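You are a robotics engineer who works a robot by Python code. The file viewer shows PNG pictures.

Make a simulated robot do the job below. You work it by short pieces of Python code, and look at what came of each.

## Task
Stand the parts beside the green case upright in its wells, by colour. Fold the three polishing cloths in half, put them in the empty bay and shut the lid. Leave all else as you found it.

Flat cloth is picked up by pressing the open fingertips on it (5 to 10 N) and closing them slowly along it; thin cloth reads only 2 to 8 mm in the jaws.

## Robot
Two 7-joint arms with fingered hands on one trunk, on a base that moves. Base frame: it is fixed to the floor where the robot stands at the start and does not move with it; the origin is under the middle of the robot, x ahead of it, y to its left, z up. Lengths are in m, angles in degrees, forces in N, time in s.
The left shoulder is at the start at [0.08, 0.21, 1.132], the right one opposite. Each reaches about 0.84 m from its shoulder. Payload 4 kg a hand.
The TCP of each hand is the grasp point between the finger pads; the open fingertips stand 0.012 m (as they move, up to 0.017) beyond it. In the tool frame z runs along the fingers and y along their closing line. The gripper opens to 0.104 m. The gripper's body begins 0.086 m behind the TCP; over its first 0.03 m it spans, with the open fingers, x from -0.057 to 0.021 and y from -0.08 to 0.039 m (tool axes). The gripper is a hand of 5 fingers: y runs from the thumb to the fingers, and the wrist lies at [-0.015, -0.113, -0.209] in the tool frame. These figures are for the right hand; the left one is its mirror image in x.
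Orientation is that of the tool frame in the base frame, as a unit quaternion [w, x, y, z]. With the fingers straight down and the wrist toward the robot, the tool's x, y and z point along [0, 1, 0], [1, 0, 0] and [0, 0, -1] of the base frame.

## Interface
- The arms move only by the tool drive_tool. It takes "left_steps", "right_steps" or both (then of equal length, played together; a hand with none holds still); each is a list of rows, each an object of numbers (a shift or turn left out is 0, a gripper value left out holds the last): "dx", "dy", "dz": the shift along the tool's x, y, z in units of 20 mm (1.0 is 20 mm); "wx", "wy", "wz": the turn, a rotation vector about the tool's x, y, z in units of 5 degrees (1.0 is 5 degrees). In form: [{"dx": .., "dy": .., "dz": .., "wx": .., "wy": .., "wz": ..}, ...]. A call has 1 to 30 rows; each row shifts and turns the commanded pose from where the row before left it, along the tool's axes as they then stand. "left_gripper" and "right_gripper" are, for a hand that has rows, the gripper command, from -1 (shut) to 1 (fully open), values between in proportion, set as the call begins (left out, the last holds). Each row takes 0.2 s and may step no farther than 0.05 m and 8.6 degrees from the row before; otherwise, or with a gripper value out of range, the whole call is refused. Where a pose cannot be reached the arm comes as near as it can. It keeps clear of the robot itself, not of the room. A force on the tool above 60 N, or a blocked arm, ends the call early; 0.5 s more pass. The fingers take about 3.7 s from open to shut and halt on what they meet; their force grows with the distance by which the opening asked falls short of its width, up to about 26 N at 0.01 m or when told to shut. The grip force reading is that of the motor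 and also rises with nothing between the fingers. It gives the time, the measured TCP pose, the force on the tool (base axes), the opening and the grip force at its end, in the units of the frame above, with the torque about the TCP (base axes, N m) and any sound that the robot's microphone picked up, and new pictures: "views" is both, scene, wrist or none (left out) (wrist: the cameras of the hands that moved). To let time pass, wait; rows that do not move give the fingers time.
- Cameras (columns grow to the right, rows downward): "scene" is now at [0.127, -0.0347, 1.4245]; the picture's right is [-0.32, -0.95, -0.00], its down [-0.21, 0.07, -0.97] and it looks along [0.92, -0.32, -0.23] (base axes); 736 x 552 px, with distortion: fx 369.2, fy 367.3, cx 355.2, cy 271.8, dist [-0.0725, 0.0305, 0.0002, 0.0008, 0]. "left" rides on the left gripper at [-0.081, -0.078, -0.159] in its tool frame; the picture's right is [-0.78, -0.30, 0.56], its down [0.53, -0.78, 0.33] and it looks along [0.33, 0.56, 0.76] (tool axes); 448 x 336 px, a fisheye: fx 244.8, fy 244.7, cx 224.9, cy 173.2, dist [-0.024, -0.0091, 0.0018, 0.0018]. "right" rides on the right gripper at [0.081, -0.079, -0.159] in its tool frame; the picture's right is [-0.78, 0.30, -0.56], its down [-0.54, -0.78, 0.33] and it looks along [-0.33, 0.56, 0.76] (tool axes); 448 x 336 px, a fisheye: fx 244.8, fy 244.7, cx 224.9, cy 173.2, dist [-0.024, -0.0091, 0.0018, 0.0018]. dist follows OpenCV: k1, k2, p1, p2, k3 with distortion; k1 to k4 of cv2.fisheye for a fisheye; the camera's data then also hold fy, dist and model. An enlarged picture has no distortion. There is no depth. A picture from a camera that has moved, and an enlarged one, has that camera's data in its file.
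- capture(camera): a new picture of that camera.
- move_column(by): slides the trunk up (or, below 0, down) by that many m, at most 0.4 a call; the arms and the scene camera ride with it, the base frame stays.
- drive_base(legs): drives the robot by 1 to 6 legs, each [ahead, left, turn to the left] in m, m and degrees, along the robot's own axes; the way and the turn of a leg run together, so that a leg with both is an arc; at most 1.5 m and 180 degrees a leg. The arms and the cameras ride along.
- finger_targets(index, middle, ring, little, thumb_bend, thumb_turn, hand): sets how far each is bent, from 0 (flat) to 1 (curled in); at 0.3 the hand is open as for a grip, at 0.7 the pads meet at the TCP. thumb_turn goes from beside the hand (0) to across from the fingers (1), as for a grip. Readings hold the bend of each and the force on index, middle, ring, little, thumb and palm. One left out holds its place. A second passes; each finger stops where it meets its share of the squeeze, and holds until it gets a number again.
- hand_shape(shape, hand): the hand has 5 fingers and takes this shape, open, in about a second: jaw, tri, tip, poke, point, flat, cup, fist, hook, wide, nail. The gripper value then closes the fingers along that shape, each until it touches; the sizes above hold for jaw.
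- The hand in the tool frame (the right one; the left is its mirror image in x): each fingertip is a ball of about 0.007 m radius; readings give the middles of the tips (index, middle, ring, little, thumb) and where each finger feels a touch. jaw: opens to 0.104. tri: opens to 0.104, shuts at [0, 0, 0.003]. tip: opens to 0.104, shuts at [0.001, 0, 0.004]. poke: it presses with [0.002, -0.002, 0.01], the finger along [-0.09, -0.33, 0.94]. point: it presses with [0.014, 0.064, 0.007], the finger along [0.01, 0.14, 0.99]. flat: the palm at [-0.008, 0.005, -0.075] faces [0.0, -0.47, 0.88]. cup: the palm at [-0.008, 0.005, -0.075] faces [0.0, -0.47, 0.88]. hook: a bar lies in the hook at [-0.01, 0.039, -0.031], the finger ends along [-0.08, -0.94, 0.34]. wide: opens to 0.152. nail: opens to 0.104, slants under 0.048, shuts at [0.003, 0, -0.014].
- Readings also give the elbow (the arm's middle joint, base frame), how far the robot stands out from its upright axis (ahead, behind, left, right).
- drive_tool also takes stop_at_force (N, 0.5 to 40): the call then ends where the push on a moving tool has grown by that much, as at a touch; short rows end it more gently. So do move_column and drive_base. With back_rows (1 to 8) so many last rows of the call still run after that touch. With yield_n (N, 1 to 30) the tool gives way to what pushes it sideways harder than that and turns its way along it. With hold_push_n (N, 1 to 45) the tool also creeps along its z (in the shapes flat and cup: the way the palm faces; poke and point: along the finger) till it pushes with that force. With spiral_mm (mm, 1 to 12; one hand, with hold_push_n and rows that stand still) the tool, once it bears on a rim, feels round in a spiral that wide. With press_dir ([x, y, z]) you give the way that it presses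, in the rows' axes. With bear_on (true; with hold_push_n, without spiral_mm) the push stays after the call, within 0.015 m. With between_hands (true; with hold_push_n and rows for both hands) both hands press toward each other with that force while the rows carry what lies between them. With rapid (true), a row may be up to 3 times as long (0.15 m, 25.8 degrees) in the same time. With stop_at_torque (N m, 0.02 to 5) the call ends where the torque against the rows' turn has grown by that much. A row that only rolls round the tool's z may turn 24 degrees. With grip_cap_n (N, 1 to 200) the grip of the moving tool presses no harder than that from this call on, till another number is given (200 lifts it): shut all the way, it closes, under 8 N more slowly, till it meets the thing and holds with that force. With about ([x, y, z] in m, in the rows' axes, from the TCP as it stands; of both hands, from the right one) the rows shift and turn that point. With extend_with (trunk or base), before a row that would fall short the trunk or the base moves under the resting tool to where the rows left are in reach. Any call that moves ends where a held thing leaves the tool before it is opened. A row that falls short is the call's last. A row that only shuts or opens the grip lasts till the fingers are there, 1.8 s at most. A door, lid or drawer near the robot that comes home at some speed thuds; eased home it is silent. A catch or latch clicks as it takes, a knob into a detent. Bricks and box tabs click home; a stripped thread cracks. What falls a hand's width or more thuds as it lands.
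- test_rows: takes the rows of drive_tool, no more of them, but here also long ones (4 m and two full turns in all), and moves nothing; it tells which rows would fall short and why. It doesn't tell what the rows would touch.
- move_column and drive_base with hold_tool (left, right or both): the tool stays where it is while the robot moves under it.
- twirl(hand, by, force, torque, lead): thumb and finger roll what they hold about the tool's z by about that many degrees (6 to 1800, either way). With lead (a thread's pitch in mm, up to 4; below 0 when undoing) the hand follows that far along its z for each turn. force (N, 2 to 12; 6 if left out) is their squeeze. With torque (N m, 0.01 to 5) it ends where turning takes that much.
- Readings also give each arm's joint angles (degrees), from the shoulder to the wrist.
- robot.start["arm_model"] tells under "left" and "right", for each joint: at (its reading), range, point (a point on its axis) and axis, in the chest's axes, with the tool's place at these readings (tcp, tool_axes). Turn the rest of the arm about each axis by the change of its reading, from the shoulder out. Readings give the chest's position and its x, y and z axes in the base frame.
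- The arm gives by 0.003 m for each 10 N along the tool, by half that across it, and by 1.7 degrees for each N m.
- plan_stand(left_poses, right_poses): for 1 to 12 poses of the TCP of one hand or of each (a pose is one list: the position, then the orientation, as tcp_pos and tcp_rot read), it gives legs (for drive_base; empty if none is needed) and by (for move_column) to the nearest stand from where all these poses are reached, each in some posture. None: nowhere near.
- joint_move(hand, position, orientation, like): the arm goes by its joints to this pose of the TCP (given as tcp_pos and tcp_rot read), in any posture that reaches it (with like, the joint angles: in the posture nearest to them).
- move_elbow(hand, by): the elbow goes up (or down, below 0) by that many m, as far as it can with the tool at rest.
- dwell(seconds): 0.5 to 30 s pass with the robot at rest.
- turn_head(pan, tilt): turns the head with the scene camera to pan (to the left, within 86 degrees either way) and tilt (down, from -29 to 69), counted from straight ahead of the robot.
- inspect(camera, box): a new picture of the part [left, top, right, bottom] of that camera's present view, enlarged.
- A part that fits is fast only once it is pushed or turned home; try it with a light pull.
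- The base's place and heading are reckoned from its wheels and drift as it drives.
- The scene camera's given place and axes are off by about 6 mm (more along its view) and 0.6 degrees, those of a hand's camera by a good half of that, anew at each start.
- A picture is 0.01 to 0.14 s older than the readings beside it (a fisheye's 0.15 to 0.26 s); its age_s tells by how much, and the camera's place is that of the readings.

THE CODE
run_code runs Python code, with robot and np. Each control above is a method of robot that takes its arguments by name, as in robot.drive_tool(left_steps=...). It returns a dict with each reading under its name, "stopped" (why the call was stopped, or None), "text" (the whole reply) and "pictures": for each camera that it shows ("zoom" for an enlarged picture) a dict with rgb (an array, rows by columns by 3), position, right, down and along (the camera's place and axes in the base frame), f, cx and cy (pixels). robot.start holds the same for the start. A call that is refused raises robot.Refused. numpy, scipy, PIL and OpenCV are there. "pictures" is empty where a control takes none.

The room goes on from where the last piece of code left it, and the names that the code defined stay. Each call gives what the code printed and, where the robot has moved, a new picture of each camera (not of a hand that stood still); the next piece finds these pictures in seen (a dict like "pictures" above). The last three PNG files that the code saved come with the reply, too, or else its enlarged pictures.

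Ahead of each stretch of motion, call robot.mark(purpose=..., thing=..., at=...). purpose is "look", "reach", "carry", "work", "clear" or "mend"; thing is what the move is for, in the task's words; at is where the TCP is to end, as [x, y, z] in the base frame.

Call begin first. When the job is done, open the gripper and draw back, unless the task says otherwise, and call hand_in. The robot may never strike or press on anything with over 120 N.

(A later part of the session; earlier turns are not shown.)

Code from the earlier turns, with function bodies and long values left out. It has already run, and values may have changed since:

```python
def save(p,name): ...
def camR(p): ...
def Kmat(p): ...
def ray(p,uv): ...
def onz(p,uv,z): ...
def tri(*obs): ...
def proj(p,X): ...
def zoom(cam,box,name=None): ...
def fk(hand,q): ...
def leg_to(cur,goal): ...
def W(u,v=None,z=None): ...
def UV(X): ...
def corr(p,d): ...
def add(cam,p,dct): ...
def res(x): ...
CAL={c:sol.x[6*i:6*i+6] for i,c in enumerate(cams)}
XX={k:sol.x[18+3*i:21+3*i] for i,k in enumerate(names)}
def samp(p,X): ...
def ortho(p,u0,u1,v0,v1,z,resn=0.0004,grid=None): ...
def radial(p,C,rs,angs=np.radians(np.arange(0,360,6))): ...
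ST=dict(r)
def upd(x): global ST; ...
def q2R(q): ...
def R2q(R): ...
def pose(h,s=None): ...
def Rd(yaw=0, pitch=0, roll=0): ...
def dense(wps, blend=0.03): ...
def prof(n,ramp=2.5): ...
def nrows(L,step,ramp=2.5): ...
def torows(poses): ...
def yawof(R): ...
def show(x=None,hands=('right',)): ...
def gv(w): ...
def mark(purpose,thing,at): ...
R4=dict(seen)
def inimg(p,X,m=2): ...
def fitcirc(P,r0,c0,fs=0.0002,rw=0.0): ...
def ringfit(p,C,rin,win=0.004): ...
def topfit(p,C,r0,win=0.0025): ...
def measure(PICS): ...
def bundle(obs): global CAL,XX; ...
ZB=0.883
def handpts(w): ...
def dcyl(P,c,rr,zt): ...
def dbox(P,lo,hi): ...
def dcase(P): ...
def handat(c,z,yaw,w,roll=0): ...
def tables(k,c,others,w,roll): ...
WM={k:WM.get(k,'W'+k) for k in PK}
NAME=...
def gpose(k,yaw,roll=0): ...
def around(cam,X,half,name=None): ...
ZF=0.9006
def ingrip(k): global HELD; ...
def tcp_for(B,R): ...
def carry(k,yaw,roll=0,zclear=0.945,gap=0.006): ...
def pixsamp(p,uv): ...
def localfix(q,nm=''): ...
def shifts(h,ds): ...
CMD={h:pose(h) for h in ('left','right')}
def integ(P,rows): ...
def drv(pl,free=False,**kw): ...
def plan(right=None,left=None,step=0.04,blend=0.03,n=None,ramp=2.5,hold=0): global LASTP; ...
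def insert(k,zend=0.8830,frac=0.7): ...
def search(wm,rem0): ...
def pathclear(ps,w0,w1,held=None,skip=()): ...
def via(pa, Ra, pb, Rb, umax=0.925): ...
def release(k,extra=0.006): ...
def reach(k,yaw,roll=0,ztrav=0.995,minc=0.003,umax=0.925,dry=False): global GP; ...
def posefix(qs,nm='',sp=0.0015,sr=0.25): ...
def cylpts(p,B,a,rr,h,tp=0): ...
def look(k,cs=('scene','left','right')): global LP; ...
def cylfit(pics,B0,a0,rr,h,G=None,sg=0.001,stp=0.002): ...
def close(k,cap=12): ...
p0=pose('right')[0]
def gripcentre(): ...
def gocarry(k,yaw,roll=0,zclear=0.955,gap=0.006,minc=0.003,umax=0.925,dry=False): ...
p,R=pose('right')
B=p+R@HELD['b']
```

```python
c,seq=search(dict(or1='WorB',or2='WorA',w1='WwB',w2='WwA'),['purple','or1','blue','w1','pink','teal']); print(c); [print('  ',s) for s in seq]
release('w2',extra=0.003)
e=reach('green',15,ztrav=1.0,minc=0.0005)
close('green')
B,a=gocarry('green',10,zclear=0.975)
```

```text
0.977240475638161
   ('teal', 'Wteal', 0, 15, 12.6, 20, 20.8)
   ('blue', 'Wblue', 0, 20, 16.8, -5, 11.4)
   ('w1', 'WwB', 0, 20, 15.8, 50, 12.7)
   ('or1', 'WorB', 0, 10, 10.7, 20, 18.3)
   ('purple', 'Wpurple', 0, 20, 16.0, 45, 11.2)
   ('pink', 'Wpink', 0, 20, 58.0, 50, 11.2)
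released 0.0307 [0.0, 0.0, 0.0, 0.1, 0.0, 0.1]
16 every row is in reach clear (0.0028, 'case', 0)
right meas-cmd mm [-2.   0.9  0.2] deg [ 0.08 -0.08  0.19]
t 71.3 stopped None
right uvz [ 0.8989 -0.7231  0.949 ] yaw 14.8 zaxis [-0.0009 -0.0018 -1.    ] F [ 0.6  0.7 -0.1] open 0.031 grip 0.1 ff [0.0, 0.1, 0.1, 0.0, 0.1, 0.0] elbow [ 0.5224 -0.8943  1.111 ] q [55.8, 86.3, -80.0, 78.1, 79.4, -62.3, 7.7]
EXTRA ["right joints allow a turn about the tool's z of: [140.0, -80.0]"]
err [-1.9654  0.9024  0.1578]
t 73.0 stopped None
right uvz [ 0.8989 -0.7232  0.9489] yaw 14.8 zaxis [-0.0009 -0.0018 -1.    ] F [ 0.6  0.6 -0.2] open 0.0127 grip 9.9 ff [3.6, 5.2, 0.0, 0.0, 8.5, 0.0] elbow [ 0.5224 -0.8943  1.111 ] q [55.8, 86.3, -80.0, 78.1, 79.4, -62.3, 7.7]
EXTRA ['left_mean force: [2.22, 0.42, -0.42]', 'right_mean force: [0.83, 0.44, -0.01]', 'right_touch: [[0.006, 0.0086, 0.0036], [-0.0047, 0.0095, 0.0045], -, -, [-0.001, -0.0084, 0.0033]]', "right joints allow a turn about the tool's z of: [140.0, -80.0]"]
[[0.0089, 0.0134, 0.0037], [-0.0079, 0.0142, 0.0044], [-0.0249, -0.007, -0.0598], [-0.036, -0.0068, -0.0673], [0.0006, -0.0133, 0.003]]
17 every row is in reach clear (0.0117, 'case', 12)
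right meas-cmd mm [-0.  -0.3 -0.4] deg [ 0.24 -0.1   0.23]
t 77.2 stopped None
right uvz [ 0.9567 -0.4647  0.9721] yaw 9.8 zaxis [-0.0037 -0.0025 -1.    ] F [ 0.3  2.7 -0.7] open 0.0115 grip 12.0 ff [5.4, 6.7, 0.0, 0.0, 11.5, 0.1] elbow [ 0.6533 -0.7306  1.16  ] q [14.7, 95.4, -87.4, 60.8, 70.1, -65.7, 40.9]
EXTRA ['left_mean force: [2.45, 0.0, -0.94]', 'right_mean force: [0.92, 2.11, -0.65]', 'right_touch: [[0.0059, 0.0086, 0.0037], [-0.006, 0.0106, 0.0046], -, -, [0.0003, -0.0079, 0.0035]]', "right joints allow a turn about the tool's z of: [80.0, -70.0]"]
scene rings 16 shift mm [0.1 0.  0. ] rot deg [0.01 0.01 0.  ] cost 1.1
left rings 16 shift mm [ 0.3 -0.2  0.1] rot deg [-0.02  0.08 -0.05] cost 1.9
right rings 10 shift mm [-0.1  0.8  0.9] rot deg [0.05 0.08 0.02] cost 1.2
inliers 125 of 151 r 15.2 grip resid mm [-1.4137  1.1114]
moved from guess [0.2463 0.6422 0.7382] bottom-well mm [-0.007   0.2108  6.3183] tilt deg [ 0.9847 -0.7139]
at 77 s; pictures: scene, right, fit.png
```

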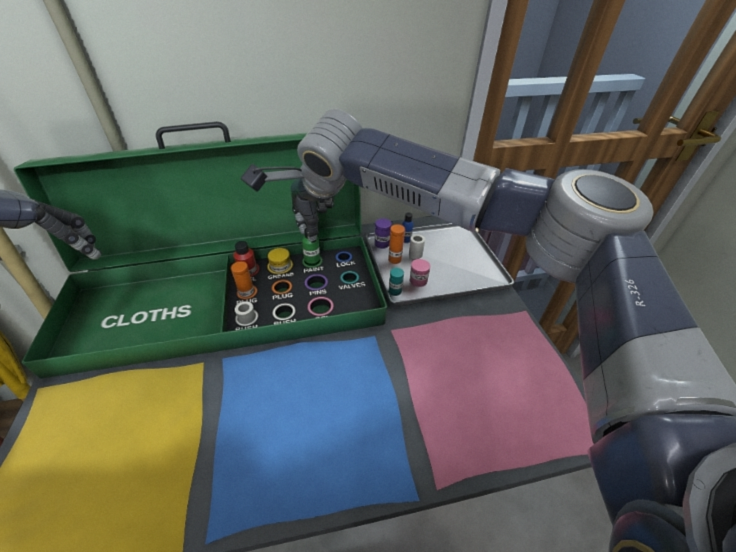

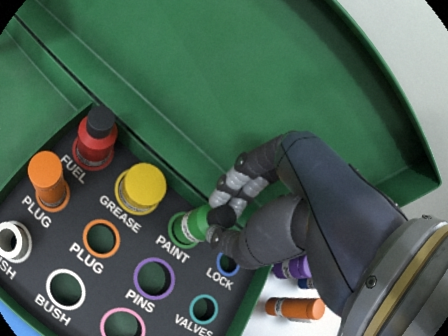

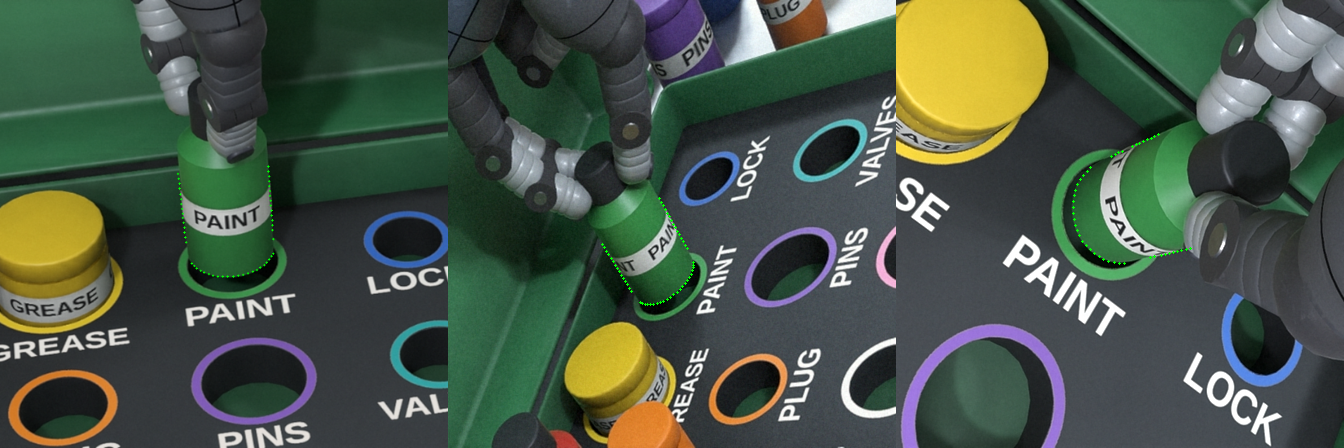

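```python
def put(k,frac=0,extra=0.006):
    d=insert(k,zend=0.8827,frac=frac); assert d<-0.015, 'not seated'
    release(k,extra)
put('green')
e=reach('teal',15,ztrav=0.99,umax=0.94)
close('teal')
B,a=gocarry('teal',20,zclear=0.945)
```

```text
t 79.3 stopped None
right uvz [ 0.9569 -0.4642  0.949 ] yaw 9.9 zaxis [-0.0037 -0.0025 -1.    ] F [-0.   2.3  0.8] open 0.0105 grip 12.2 ff [4.7, 6.9, 0.1, 0.0, 11.7, 0.0] elbow [ 0.6546 -0.7312  1.147 ] q [14.8, 92.8, -88.4, 61.3, 67.8, -63.9, 42.0]
EXTRA ['right_touch: [[0.006, 0.009, 0.003], [-0.0067, 0.0098, 0.0067], -, -, [-0.0009, -0.0083, 0.0032]]', "right joints allow a turn about the tool's z of: [80.0, -70.0]"]
went [  0.1451   0.4785 -23.1   ] bottom-well [  0.1364   0.6919 -16.7817]
released 0.027 [0.0, 0.1, 0.0, 0.1, 0.0, 0.0]
10 every row is in reach clear (0.0108, 'case', 0)
right meas-cmd mm [ 0.2 -0.6 -0.7] deg [-0.24  0.09  0.19]
t 83.2 stopped None
right uvz [ 0.8615 -0.6066  0.9241] yaw 14.8 zaxis [ 0.0036  0.0026 -1.    ] F [0.2 2.2 0.1] open 0.0384 grip 0.1 ff [0.1, 0.0, 0.1, 0.0, 0.0, 0.0] elbow [ 0.5525 -0.8748  1.122 ] q [49.0, 88.4, -87.9, 93.2, 68.4, -60.3, 34.8]
EXTRA ["right joints allow a turn about the tool's z of: [150.0, -120.0]"]
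err [ 0.1924 -0.5986 -0.7074]
t 85.1 stopped None
right uvz [ 0.8617 -0.6066  0.9244] yaw 14.8 zaxis [ 0.0009  0.0018 -1.    ] F [0.2 2.2 0.2] open 0.0189 grip 9.2 ff [3.5, 4.7, 0.1, 0.1, 7.8, 0.0] elbow [ 0.5525 -0.8748  1.122 ] q [49.0, 88.5, -87.9, 93.2, 68.4, -60.3, 34.8]
EXTRA ['left_mean force: [1.58, 0.59, -0.76]', 'right_mean force: [0.94, 2.07, 0.3]', 'right_touch: [[0.0076, 0.01, 0.0038], [-0.0066, 0.0083, 0.0035], -, -, [0.0, -0.0133, 0.0028]]', "right joints allow a turn about the tool's z of: [150.0, -120.0]"]
[[0.0089, 0.0142, 0.0042], [-0.0096, 0.0128, 0.0041], [-0.0236, -0.0072, -0.0612], [-0.0361, -0.0075, -0.0674], [0.0011, -0.0187, 0.0018]]
11 every row is in reach clear (0.0152, 'case', 0)
right meas-cmd mm [-0.   0.1  0.3] deg [-0.08 -0.08  0.  ]
t 87.5 stopped None
right uvz [ 0.8989 -0.5267  0.9483] yaw 20.0 zaxis [ 0.0018 -0.0008 -1.    ] F [0.5 1.7 0.5] open 0.0174 grip 12.2 ff [4.3, 6.2, 0.0, 0.1, 10.5, 0.0] elbow [ 0.6101 -0.8166  1.139 ] q [33.4, 91.7, -86.3, 81.4, 71.9, -61.6, 32.6]
EXTRA ['left_mean force: [1.39, 1.51, -0.18]', 'right_mean force: [0.97, 1.3, 0.44]', 'right_touch: [[0.0065, 0.0105, 0.005], [-0.0052, 0.0087, 0.0045], -, -, [0.0, -0.0135, 0.0037]]', "right joints allow a turn about the tool's z of: [120.0, -100.0]"]
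scene rings 13 shift mm [ 0.   0.  -0.2] rot deg [ 0.   -0.    0.02] cost 2.4
left rings 15 shift mm [ 0.  -0.  -0.1] rot deg [-0.05  0.05 -0.04] cost 9.5
right rings 7 shift mm [-0.2 -0.3 -0. ] rot deg [ 0.03  0.06 -0.04] cost 0.2
inliers 112 of 143 r 12.5 grip resid mm [ 0.1545 -1.2475]
moved from guess [0.047  1.3858 0.6925] bottom-well mm [0.1103 1.4316 6.9816] tilt deg [ 0.0455 -0.0822]
at 88 s; pictures: scene, right, fit.png
```

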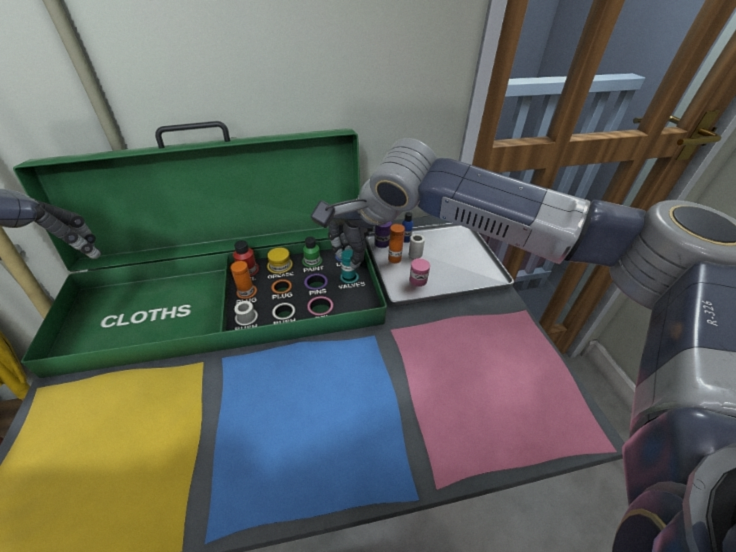

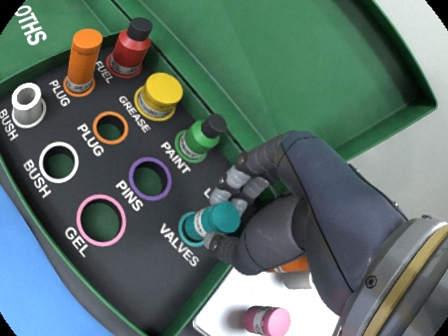

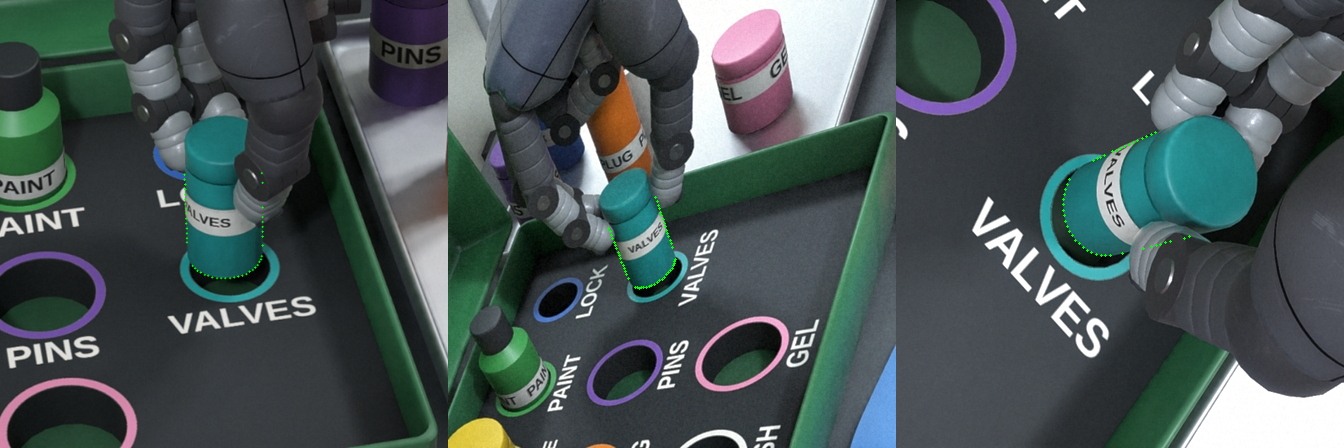

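```python
put('teal')
e=reach('blue',15,ztrav=0.995)
close('blue')
B,a=gocarry('blue',-5,zclear=0.976,umax=0.94)
```

```text
t 89.6 stopped None
right uvz [ 0.8984 -0.5273  0.9241] yaw 20.0 zaxis [ 0.0018 -0.0008 -1.    ] F [0.4 0.6 2.3] open 0.0177 grip 12.4 ff [4.3, 6.7, 0.1, 0.0, 11.4, 0.0] elbow [ 0.6085 -0.8182  1.129 ] q [33.6, 89.6, -88.9, 81.8, 69.7, -58.8, 33.7]
EXTRA ['right_touch: [[0.0072, 0.0099, 0.0045], [-0.0063, 0.0073, 0.0032], -, -, [-0.0002, -0.0126, 0.0028]]', "right joints allow a turn about the tool's z of: [130.0, -100.0]"]
went [ -0.427   -0.5811 -24.2   ] bottom-well [ -0.3167   0.8505 -17.2184]
released 0.0316 [0.0, 0.1, 0.1, 0.0, 0.0, 0.0]
10 every row is in reach clear (0.0164, 'w1', 9)
right meas-cmd mm [-0.   0.3 -0.8] deg [ 0.32 -0.01 -0.22]
t 93.6 stopped None
right uvz [ 1.0072 -0.6715  0.9461] yaw 15.2 zaxis [-0.0054 -0.0017 -1.    ] F [-0.4  0.9 -0.2] open 0.0282 grip 0.1 ff [0.0, 0.0, 0.0, 0.0, 0.0, 0.0] elbow [ 0.616  -0.8091  1.122 ] q [31.5, 89.3, -80.4, 46.1, 83.3, -59.6, -0.9]
EXTRA ["right joints allow a turn about the tool's z of: [90.0, -40.0]"]
err [-0.0149  0.2745 -0.8195]
t 95.3 stopped None
right uvz [ 1.0072 -0.6716  0.9466] yaw 15.1 zaxis [-0.0054 -0.0017 -1.    ] F [-0.5  0.9 -0.2] open 0.0068 grip 9.5 ff [4.1, 4.3, 0.0, 0.1, 8.0, 0.1] elbow [ 0.616  -0.8091  1.122 ] q [31.6, 89.4, -80.4, 46.2, 83.3, -59.5, -0.8]
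EXTRA ['left_mean force: [1.39, 2.51, -0.42]', 'right_mean force: [-0.14, 0.96, 0.02]', 'right_touch: [[0.0066, 0.0065, 0.0042], [-0.0053, 0.0061, 0.0057], -, -, [0.0017, -0.0076, 0.0018]]', "right joints allow a turn about the tool's z of: [90.0, -40.0]"]
[[0.0086, 0.0091, 0.0039], [-0.0089, 0.009, 0.0045], [-0.0246, -0.0068, -0.0589], [-0.0357, -0.0085, -0.0655], [0.0006, -0.0124, 0.0027]]
14 every row is in reach clear (0.0141, 'or1', 5)
right meas-cmd mm [0.1 0.5 0.6] deg [-0.1  -0.06  0.07]
t 98.3 stopped None
right uvz [ 0.9587 -0.5266  0.9708] yaw -5.1 zaxis [ 0.0016 -0.0012 -1.    ] F [0.2 1.9 0.8] open 0.0059 grip 10.3 ff [5.4, 6.7, 0.0, 0.1, 9.8, 0.0] elbow [ 0.6417 -0.7572  1.175 ] q [20.4, 98.2, -91.7, 64.8, 68.4, -68.7, 55.0]
EXTRA ['left_mean force: [1.42, 1.4, 0.67]', 'right_mean force: [0.71, 1.75, 0.78]', 'right_touch: [[0.0056, 0.0048, 0.004], [-0.0053, 0.005, 0.006], -, -, [0.0003, -0.007, 0.003]]', "right joints allow a turn about the tool's z of: [70.0, -90.0]"]
scene rings 14 shift mm [ 0.1 -0.  -0.1] rot deg [0.02 0.01 0.  ] cost 1.8
left rings 15 shift mm [ 0.1 -0.5  0.2] rot deg [ 0.    0.07 -0.04] cost 2.6
right rings 8 shift mm [-0.2 -0.3  0.2] rot deg [ 0.06  0.05 -0.01] cost 0.4
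inliers 123 of 149 r 11.6 grip resid mm [-1.3697 -0.5451]
moved from guess [-1.4385  2.197   1.3911] bottom-well mm [-1.2426  2.5873  7.9656] tilt deg [ 1.705  -1.6634]
at 98 s; pictures: scene, right, fit.png
```

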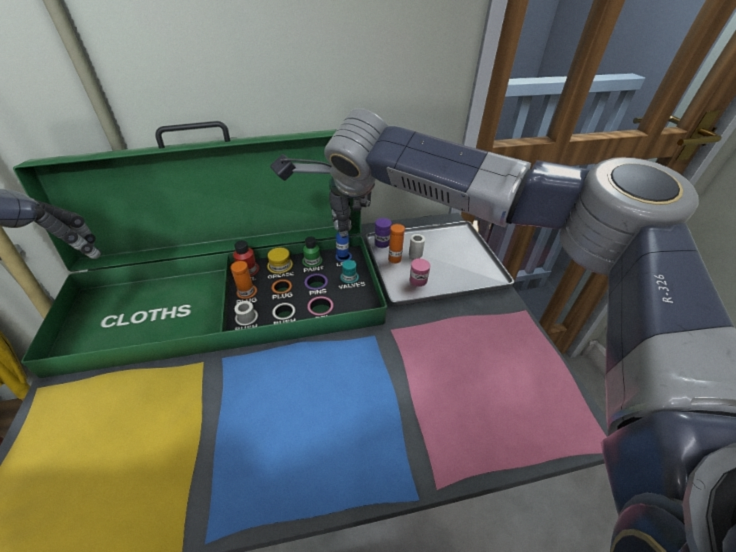

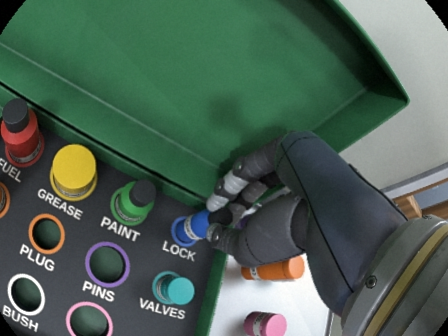

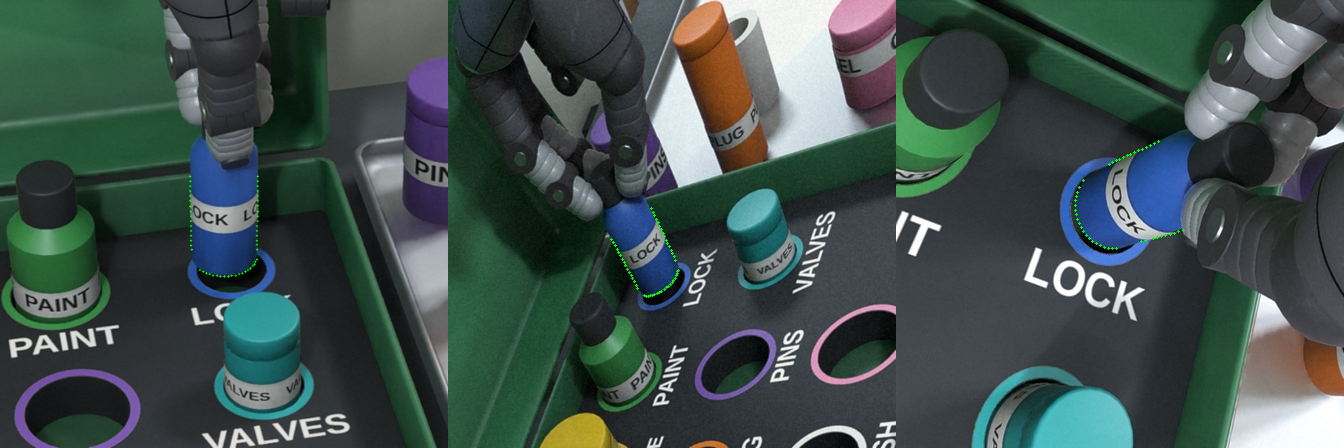

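```python
put('blue',frac=0.7)
e=reach('w1',25,ztrav=0.995,umax=0.945)
close('w1')
B,a=gocarry('w1',50,zclear=0.974)
```

```text
t 100.1 stopped None
right uvz [ 0.959  -0.5272  0.9462] yaw -5.0 zaxis [ 0.0206 -0.0158 -0.9997] F [0.7 1.3 3.6] open 0.0056 grip 11.7 ff [5.4, 8.2, 0.0, 0.0, 12.5, 0.0] elbow [ 0.6424 -0.7591  1.162 ] q [20.6, 95.6, -93.5, 66.5, 64.3, -66.6, 57.8]
EXTRA ['right_touch: [[0.0066, 0.0063, 0.0039], [-0.0048, 0.0046, 0.0061], -, -, [0.0003, -0.0074, 0.0029]]', "right joints allow a turn about the tool's z of: [70.0, -90.0]"]
went [  0.3334  -0.6236 -24.6   ] bottom-well [  0.2736   1.0525 -16.6777]
released 0.0201 [0.0, 0.1, 0.0, 0.1, 0.1, 0.0]
10 every row is in reach clear (0.0096, 'case', 0)
right meas-cmd mm [ 0.8  0.8 -0.5] deg [ 0.   -0.    0.06]
t 104.6 stopped None
right uvz [ 0.9575 -0.6763  0.9201] yaw 24.9 zaxis [ 0.  0. -1.] F [-0.7 -0.6 -0.3] open 0.04 grip 0.1 ff [0.1, 0.1, 0.0, 0.0, 0.1, 0.0] elbow [ 0.5797 -0.85    1.105 ] q [41.9, 85.5, -82.3, 60.3, 87.2, -57.5, -8.1]
EXTRA ["right joints allow a turn about the tool's z of: [120.0, -50.0]"]
err [ 0.7762  0.789  -0.4529]
t 106.1 stopped None
right uvz [ 0.9575 -0.6763  0.9202] yaw 24.9 zaxis [ 0.  0. -1.] F [-0.7 -0.6 -0.3] open 0.0214 grip 12.0 ff [5.4, 5.2, 0.0, 0.1, 11.0, 0.0] elbow [ 0.5797 -0.85    1.105 ] q [41.9, 85.5, -82.3, 60.3, 87.2, -57.5, -8.1]
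EXTRA ['left_mean force: [1.51, 1.56, 1.37]', 'right_mean force: [-0.88, -0.24, -0.26]', 'right_touch: [[0.0066, 0.0143, 0.0043], [-0.0051, 0.0144, 0.0037], -, -, [-0.0003, -0.0118, 0.0028]]', "right joints allow a turn about the tool's z of: [120.0, -50.0]"]
[[0.0088, 0.019, 0.0042], [-0.009, 0.0189, 0.0044], [-0.0253, -0.0072, -0.0599], [-0.0354, -0.007, -0.0666], [-0.0001, -0.0168, 0.003]]
17 every row is in reach clear (0.0079, 'or1', 3)
right meas-cmd mm [-0.5  0.   0.2] deg [-0.21 -0.14  0.1 ]
t 110.3 stopped None
right uvz [ 0.834  -0.4035  0.944 ] yaw 49.9 zaxis [ 0.0043  0.0013 -1.    ] F [-0.2  1.6  0. ] open 0.0217 grip 12.2 ff [5.5, 4.6, 0.0, 0.1, 10.3, 0.0] elbow [ 0.6383 -0.7712  1.135 ] q [23.2, 91.2, -86.4, 83.2, 83.0, -57.1, 12.5]
EXTRA ['left_mean force: [1.53, 1.45, 0.52]', 'right_mean force: [0.28, 1.23, 0.17]', 'right_touch: [[0.0076, 0.0145, 0.0042], [-0.0074, 0.014, 0.003], -, -, [-0.0002, -0.0113, 0.003]]', "right joints allow a turn about the tool's z of: [150.0, -100.0]"]
scene rings 13 shift mm [0.1 0.  0. ] rot deg [0.01 0.01 0.  ] cost 5.1
left rings 12 shift mm [-0.2 -0.3 -0.1] rot deg [-0.04  0.03 -0.01] cost 1.7
right rings 6 shift mm [-0.2  0.5  0.7] rot deg [ 0.02  0.1  -0.02] cost 0.5
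inliers 89 of 136 r 14.3 grip resid mm [-0.3564  0.3285]
moved from guess [ 0.2065 -0.8278 -0.4919] bottom-well mm [-0.1746 -0.7778  5.7107] tilt deg [-1.0298  1.2289]
at 110 s; pictures: scene, right, fit.png
```

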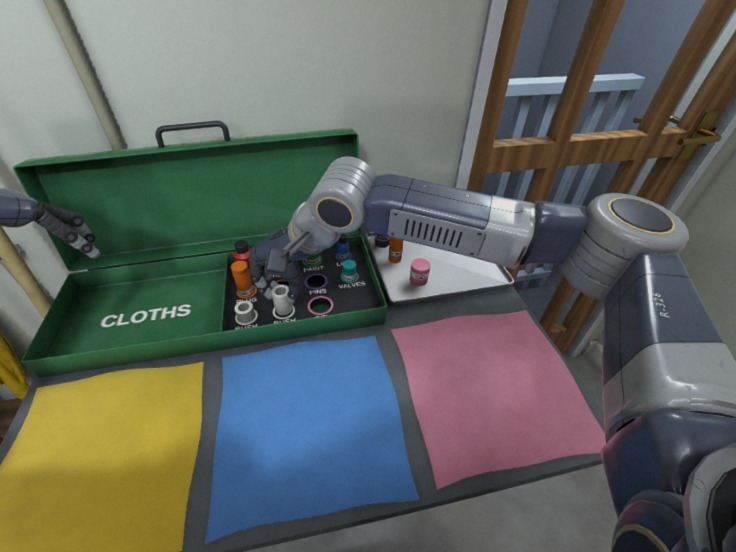

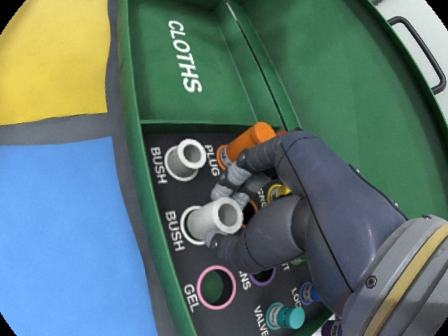

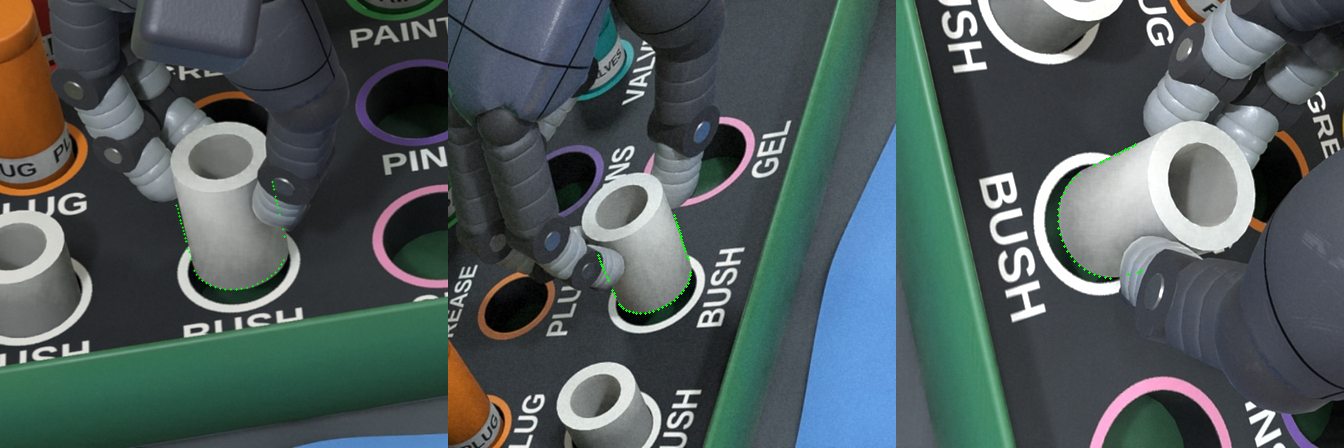

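```python
put('w1')
e=reach('pink',48,ztrav=0.99)
close('pink')
B,a=gocarry('pink',52,zclear=0.95)
```

```text
t 112.1 stopped None
right uvz [ 0.8344 -0.4026  0.9202] yaw 49.9 zaxis [ 0.0023  0.0016 -1.    ] F [ 0.5  1.6 -0.5] open 0.0217 grip 11.4 ff [5.5, 4.7, 0.0, 0.0, 10.2, 0.0] elbow [ 0.6383 -0.7712  1.121 ] q [23.0, 88.4, -88.1, 83.2, 80.3, -55.1, 12.8]
EXTRA ['right_touch: [[0.0068, 0.0139, 0.004], [-0.0064, 0.0142, 0.0029], -, -, [-0.0002, -0.012, 0.0029]]', "right joints allow a turn about the tool's z of: [150.0, -100.0]"]
went [  0.4184   0.8972 -23.8   ] bottom-well [  0.1696   0.1325 -18.0921]
released 0.0347 [0.0, 0.0, 0.0, 0.1, 0.0, 0.0]
13 every row is in reach clear (0.0105, 'case', 0)
right meas-cmd mm [ 0.8 -0.1 -0.2] deg [0.08 0.35 0.1 ]
t 117.2 stopped None
right uvz [ 0.8805 -0.6576  0.9197] yaw 47.9 zaxis [-0.0055  0.0031 -1.    ] F [-0.8  1.3  0. ] open 0.0465 grip 0.1 ff [0.0, 0.0, 0.0, 0.0, 0.0, 0.1] elbow [ 0.5437 -0.8769  1.084 ] q [50.5, 81.7, -78.8, 72.9, 96.2, -65.3, -29.5]
EXTRA ["right joints allow a turn about the tool's z of: [180.0, -70.0]"]
err [ 0.8371 -0.1299 -0.2455]
t 118.9 stopped None
right uvz [ 0.8805 -0.6576  0.9198] yaw 47.9 zaxis [-0.0055  0.0031 -1.    ] F [-0.8  1.3  0. ] open 0.0288 grip 8.5 ff [4.0, 2.8, 0.1, 0.1, 6.7, 0.0] elbow [ 0.5437 -0.8769  1.084 ] q [50.5, 81.7, -78.8, 72.9, 96.2, -65.3, -29.5]
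EXTRA ['left_mean force: [0.6, 2.51, 0.7]', 'right_mean force: [-0.28, 1.48, 0.1]', 'right_touch: [[0.0085, 0.0173, 0.0045], [-0.0076, 0.0161, 0.0036], -, -, [0.0017, -0.0159, 0.0029]]', "right joints allow a turn about the tool's z of: [180.0, -70.0]"]
[[0.0091, 0.0218, 0.0042], [-0.0085, 0.0205, 0.0044], [-0.0249, -0.0074, -0.0602], [-0.0361, -0.0073, -0.0659], [-0.0011, -0.0217, 0.0028]]
14 every row is in reach clear (0.0133, 'or1', 0)
right meas-cmd mm [-0.7  0.8  0. ] deg [-0.2   0.11 -0.1 ]
t 121.9 stopped None
right uvz [ 0.8349 -0.4645  0.9434] yaw 52.1 zaxis [ 0.0006  0.004  -1.    ] F [-0.1  0.7  0.2] open 0.0285 grip 8.5 ff [4.5, 3.4, 0.1, 0.0, 7.8, 0.0] elbow [ 0.6107 -0.8153  1.119 ] q [33.0, 88.1, -83.3, 86.1, 86.8, -59.2, 1.3]
EXTRA ['left_mean force: [-0.09, 1.2, 0.09]', 'right_mean force: [0.13, 0.7, 0.25]', 'right_touch: [[0.0079, 0.0168, 0.0043], [-0.0071, 0.016, 0.0034], -, -, [0.0009, -0.0159, 0.003]]', "right joints allow a turn about the tool's z of: [170.0, -100.0]"]
scene rings 12 shift mm [-0.2  0.   0. ] rot deg [ 0.01 -0.01 -0.  ] cost 1.3
left rings 13 shift mm [ 0.2 -0.4  0.1] rot deg [-0.02  0.07 -0.04] cost 8.7
right rings 4 shift mm [-0.6 -0.3 -0.1] rot deg [-0.02  0.05 -0.06] cost 0.2
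inliers 115 of 135 r 17.6 grip resid mm [ 0.6035 -1.2232]
moved from guess [-0.9011 -0.5271  0.8778] bottom-well mm [-1.5415  0.4566  6.8803] tilt deg [-1.3049  2.0138]
at 122 s; pictures: scene, right, fit.png
```

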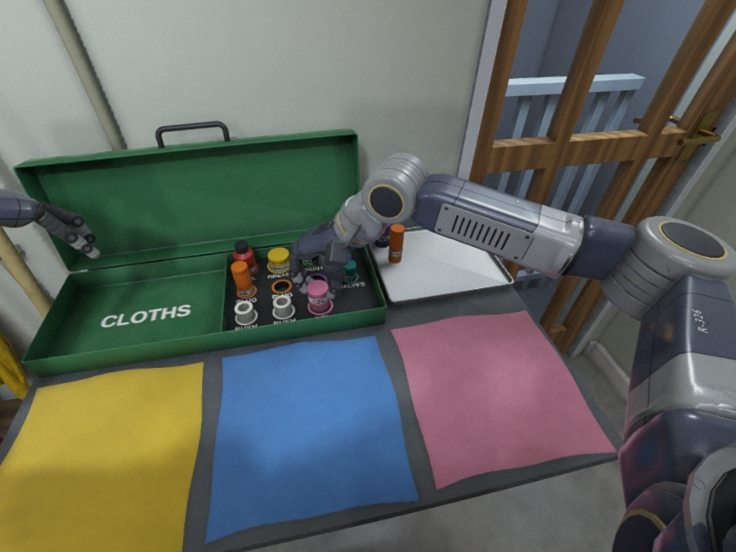

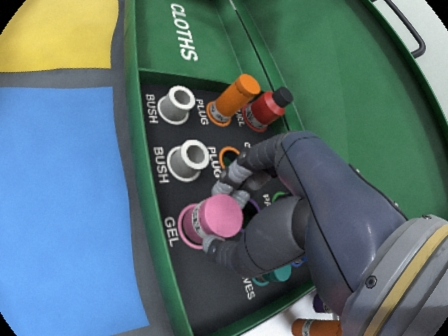

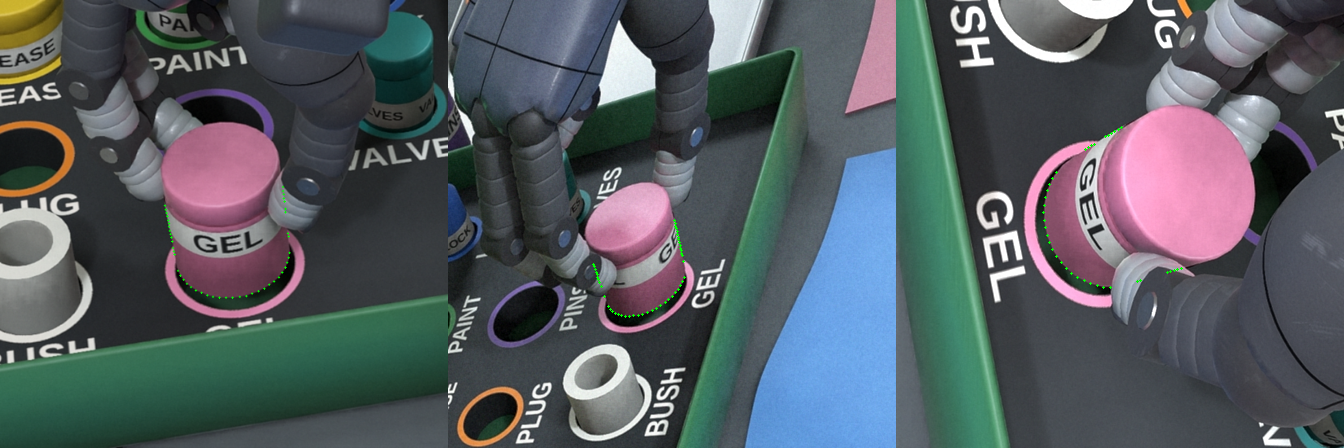

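```python
put('pink',frac=0.5)
e=reach('or1',45,ztrav=0.995)
close('or1')
B,a=gocarry('or1',20,zclear=0.962)
```

```text
t 124.0 stopped None
right uvz [ 0.8371 -0.4657  0.9193] yaw 52.1 zaxis [-0.006   0.0131 -0.9999] F [0.9 1.  1.3] open 0.0288 grip 8.4 ff [4.6, 3.8, 0.0, 0.0, 7.8, 0.0] elbow [ 0.6088 -0.816   1.106 ] q [33.3, 85.6, -85.6, 85.4, 86.0, -56.4, 0.0]
EXTRA ['right_touch: [[0.0085, 0.0165, 0.0039], [-0.0071, 0.0159, 0.0028], -, -, [0.0008, -0.0163, 0.0036]]', "right joints allow a turn about the tool's z of: [170.0, -100.0]"]
went [  2.1533  -1.2382 -24.1   ] bottom-well [  0.3727  -0.453  -17.2106]
released 0.0406 [0.0, 0.0, 0.1, 0.1, 0.1, 0.1]
11 every row is in reach clear (0.0103, 'purple', 10)
right meas-cmd mm [0.4 0.9 0.4] deg [-0.12 -0.19 -0.  ]
t 128.2 stopped None
right uvz [ 0.9485 -0.6291  0.9523] yaw 45.0 zaxis [ 0.0039 -0.0009 -1.    ] F [0.5 0.4 0.2] open 0.0409 grip 0.0 ff [0.0, 0.1, 0.1, 0.0, 0.1, 0.0] elbow [ 0.5997 -0.8289  1.111 ] q [36.5, 87.6, -76.9, 55.2, 97.8, -66.2, -29.6]
EXTRA ["right joints allow a turn about the tool's z of: [140.0, -40.0]"]
err [0.4021 0.8967 0.3689]
t 129.9 stopped None
right uvz [ 0.9484 -0.6292  0.9524] yaw 45.0 zaxis [ 0.0039 -0.0009 -1.    ] F [0.5 0.3 0.2] open 0.0205 grip 8.7 ff [4.1, 3.7, 0.1, 0.0, 7.6, 0.0] elbow [ 0.5997 -0.8289  1.111 ] q [36.5, 87.6, -76.9, 55.2, 97.8, -66.2, -29.6]
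EXTRA ['left_mean force: [-0.84, 1.54, 0.12]', 'right_mean force: [0.54, 0.2, 0.29]', 'right_touch: [[0.007, 0.0122, 0.0043], [-0.006, 0.013, 0.0043], -, -, [0.0012, -0.0121, 0.0034]]', "right joints allow a turn about the tool's z of: [140.0, -40.0]"]
[[0.0097, 0.0176, 0.0049], [-0.0091, 0.0169, 0.0038], [-0.0246, -0.0069, -0.0597], [-0.0359, -0.0066, -0.0658], [-0.0011, -0.0183, 0.0027]]
15 every row is in reach clear (0.0168, 'purple', 0)
right meas-cmd mm [-0.8 -0.1 -0.3] deg [-0.    0.16 -0.16]
t 133.9 stopped None
right uvz [ 0.8956 -0.402   0.9757] yaw 20.2 zaxis [-0.001   0.0027 -1.    ] F [-0.5  1.9 -1. ] open 0.0201 grip 11.8 ff [5.8, 4.7, 0.0, 0.0, 11.1, 0.1] elbow [ 0.6531 -0.7243  1.18  ] q [13.6, 99.3, -91.1, 72.1, 74.4, -63.4, 44.3]
EXTRA ['left_mean force: [1.42, 1.1, -0.07]', 'right_mean force: [-0.14, 1.49, -0.96]', 'right_touch: [[0.0071, 0.012, 0.0035], [-0.0064, 0.0117, 0.0038], -, -, [0.0006, -0.0116, 0.0033]]', "right joints allow a turn about the tool's z of: [100.0, -90.0]"]
scene rings 15 shift mm [-0.1  0.1 -0. ] rot deg [-0.   -0.    0.01] cost 1.6
left rings 12 shift mm [-0.  -0.1 -0.1] rot deg [-0.05  0.04 -0.  ] cost 5.1
right rings 9 shift mm [-0.3  0.2 -0.3] rot deg [0.   0.07 0.01] cost 0.5
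inliers 136 of 149 r 13.6 grip resid mm [-0.7437  0.1345]
moved from guess [-0.177 -1.144  0.639] bottom-well mm [-1.0933 -1.0898  6.3324] tilt deg [1.0195 0.9823]
at 134 s; pictures: scene, right, fit.png
```

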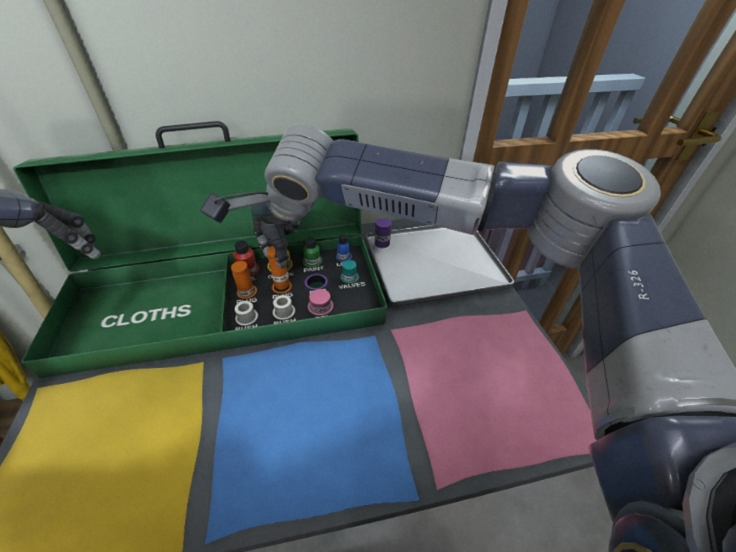

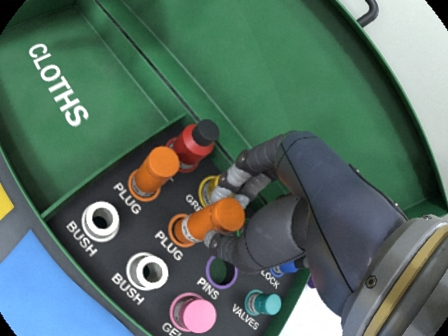

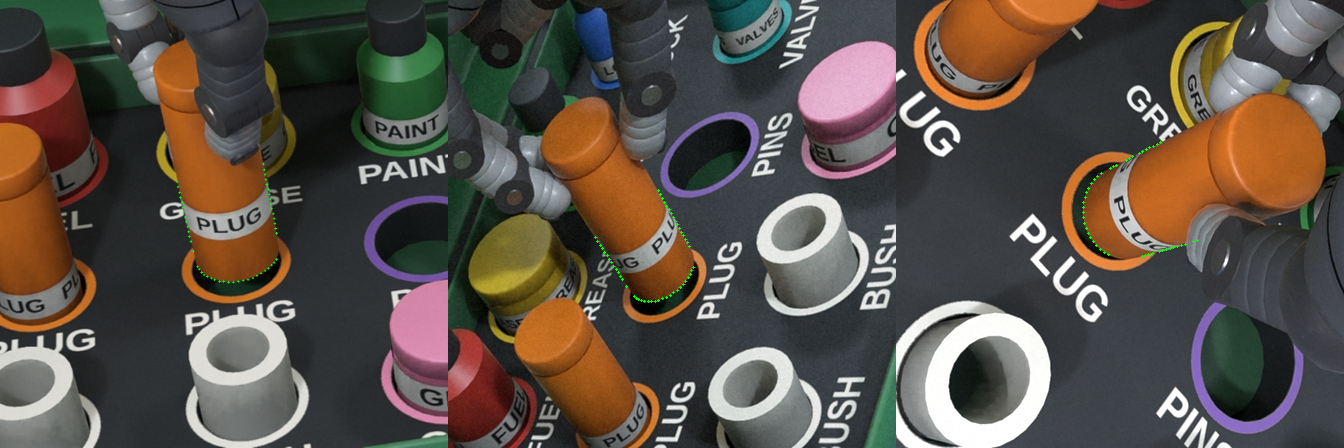

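```python
put('or1')
via0=via
def via(pa,Ra,pb,Rb,umax=0.925):
    Rp=Rd(0); z=(pa[2]+pb[2])/2
    return [(W(0.935,-0.615,z),Rp)]
e=reach('purple',0,ztrav=0.99)
close('purple')
B,a=gocarry('purple',45,zclear=0.955)
```

```text
t 135.7 stopped None
right uvz [ 0.8968 -0.4006  0.9521] yaw 20.3 zaxis [-0.001   0.0027 -1.    ] F [0.4 0.9 1.4] open 0.0201 grip 12.3 ff [5.5, 5.3, 0.0, 0.0, 11.4, 0.0] elbow [ 0.6547 -0.7227  1.171 ] q [13.3, 97.4, -93.5, 72.3, 72.6, -60.8, 45.8]
EXTRA ['right_touch: [[0.007, 0.0126, 0.004], [-0.0073, 0.0122, 0.0028], -, -, [-0.0003, -0.0123, 0.0033]]', "right joints allow a turn about the tool's z of: [100.0, -90.0]"]
went [  1.1957   1.393  -23.6   ] bottom-well [  0.1033   0.3037 -17.2676]
released 0.0325 [0.0, 0.1, 0.0, 0.0, 0.0, 0.0]
13 every row is in reach clear (0.0181, 'yellow', 0)
right meas-cmd mm [-0.  -0.9 -0.5] deg [ 0.23 -0.12 -0.21]
t 140.3 stopped None
right uvz [ 1.0043 -0.6187  0.9296] yaw 0.2 zaxis [-0.0039 -0.0021 -1.    ] F [-1.4  1.3 -0.1] open 0.045 grip 0.1 ff [0.1, 0.1, 0.0, 0.0, 0.0, 0.0] elbow [ 0.6292 -0.7873  1.147 ] q [26.6, 92.9, -93.2, 53.1, 75.5, -56.7, 32.3]
EXTRA ["right joints allow a turn about the tool's z of: [70.0, -60.0]"]
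err [-0.0026 -0.9253 -0.4565]
t 142.0 stopped None
right uvz [ 1.0042 -0.6188  0.9302] yaw 0.2 zaxis [-0.0028 -0.0005 -1.    ] F [-1.6  1.3  0.3] open 0.0245 grip 9.7 ff [5.1, 2.5, 0.0, 0.1, 8.2, 0.0] elbow [ 0.6292 -0.7873  1.147 ] q [26.6, 93.0, -93.2, 53.1, 75.5, -56.8, 32.3]
EXTRA ['left_mean force: [-0.05, 0.36, -0.5]', 'right_mean force: [-0.92, 1.77, 0.06]', 'right_touch: [[0.008, 0.0141, 0.0039], [-0.0071, 0.0138, 0.0039], -, -, [0.0003, -0.0169, 0.0025]]', "right joints allow a turn about the tool's z of: [70.0, -60.0]"]
[[0.0094, 0.0191, 0.0051], [-0.0091, 0.0192, 0.0038], [-0.0254, -0.007, -0.0611], [-0.0362, -0.0082, -0.0668], [-0.0013, -0.0213, 0.0029]]
17 every row is in reach clear (0.0158, 'green', 13)
right meas-cmd mm [-0.4 -0.  -0.3] deg [0.06 0.1  0.25]
t 145.6 stopped None
right uvz [ 0.8967 -0.4646  0.9535] yaw 44.7 zaxis [-0.002   0.0004 -1.    ] F [-0.5  1.  -0.8] open 0.0257 grip 11.9 ff [7.1, 4.0, 0.0, 0.0, 11.4, 0.0] elbow [ 0.6307 -0.7857  1.137 ] q [26.1, 91.3, -84.9, 72.0, 88.6, -58.1, 1.7]
EXTRA ['left_mean force: [-0.02, 1.17, -0.03]', 'right_mean force: [-0.21, 1.1, -0.89]', 'right_touch: [[0.0079, 0.0149, 0.0042], [-0.0063, 0.0136, 0.0028], -, -, [0.0, -0.0172, 0.0033]]', "right joints allow a turn about the tool's z of: [140.0, -70.0]"]
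scene rings 13 shift mm [-0.1  0.1  0. ] rot deg [ 0.01  0.01 -0.01] cost 0.8
left rings 13 shift mm [-0.1 -0.2 -0. ] rot deg [-0.02  0.04 -0.01] cost 0.6
right rings 7 shift mm [-0.4 -0.1 -0.2] rot deg [-0.06  0.09 -0.03] cost 0.3
inliers 115 of 140 r 16.5 grip resid mm [ 0.2583 -0.6467]
moved from guess [-1.0713 -0.6478  0.9617] bottom-well mm [-1.5962 -0.6731  6.6543] tilt deg [-0.5067  0.4429]
at 146 s; pictures: scene, right, fit.png
```

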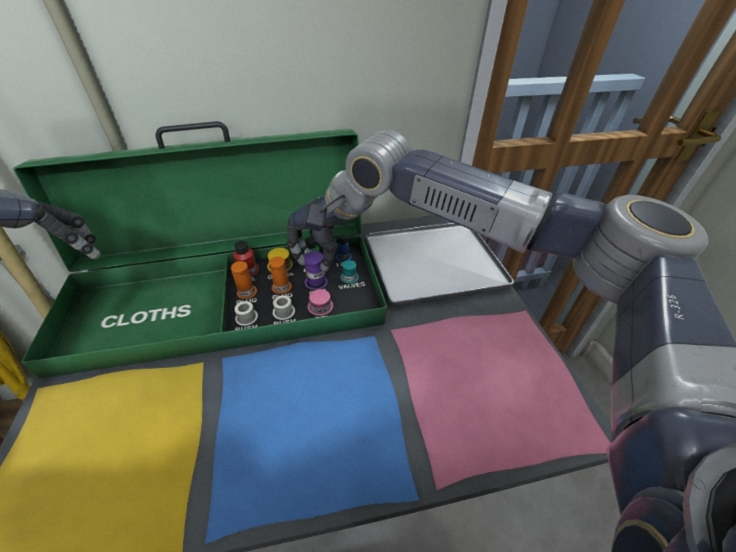

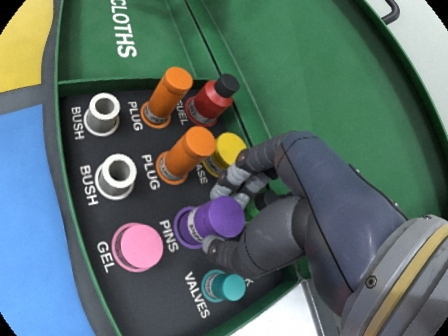

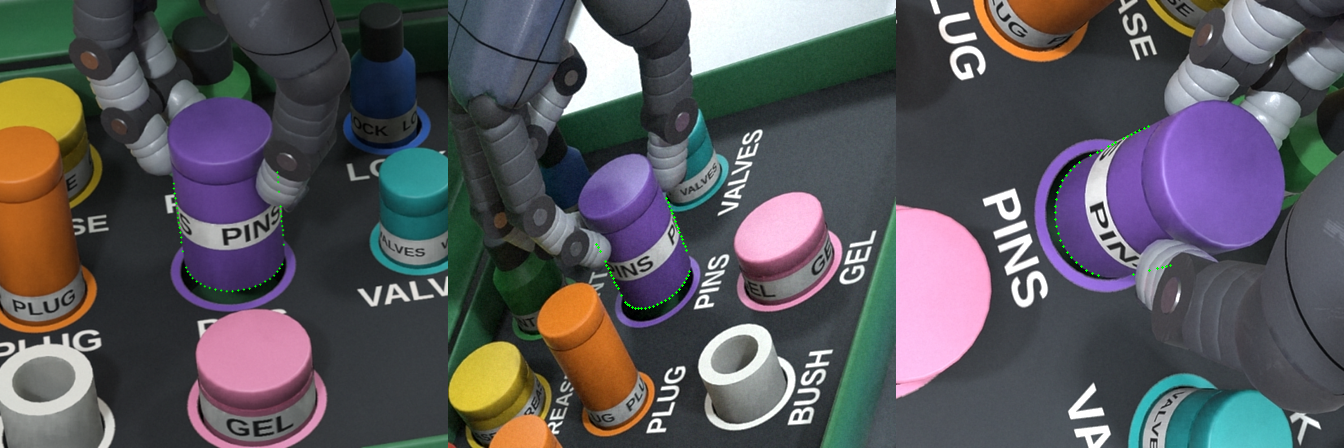

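```python
put('purple')
sA=corr(robot.capture(camera='scene')['pictures']['scene'],CAL['scene'])
s1=corr(R4['scene'],CAL['scene'])
save(ortho(s1,0.48,1.02,-0.87,0.03,0.8795,resn=0.0008,grid=0.05),'o1.png')
zb=corr(zoom('scene',[195,325,435,552],'zb.png'),CAL['scene'])
```

```text
t 147.5 stopped None
right uvz [ 0.8987 -0.464   0.9299] yaw 44.7 zaxis [ 0.0004  0.002  -1.    ] F [-0.3  0.2  2.3] open 0.0248 grip 11.7 ff [8.1, 4.8, 0.0, 0.0, 11.3, 0.0] elbow [ 0.6304 -0.7847  1.126 ] q [26.0, 89.3, -87.0, 71.7, 87.5, -55.4, 1.5]
EXTRA ['right_touch: [[0.0064, 0.014, 0.0043], [-0.0064, 0.0141, 0.0031], -, -, [0.0, -0.0167, 0.0028]]', "right joints allow a turn about the tool's z of: [140.0, -70.0]"]
went [  2.0076   0.6243 -23.6   ] bottom-well [  0.5218   0.0212 -16.9485]
released 0.0387 [0.0, 0.0, 0.1, 0.0, 0.0, 0.0]
at 149 s; pictures: scene, right, o1.png, zb.png
```

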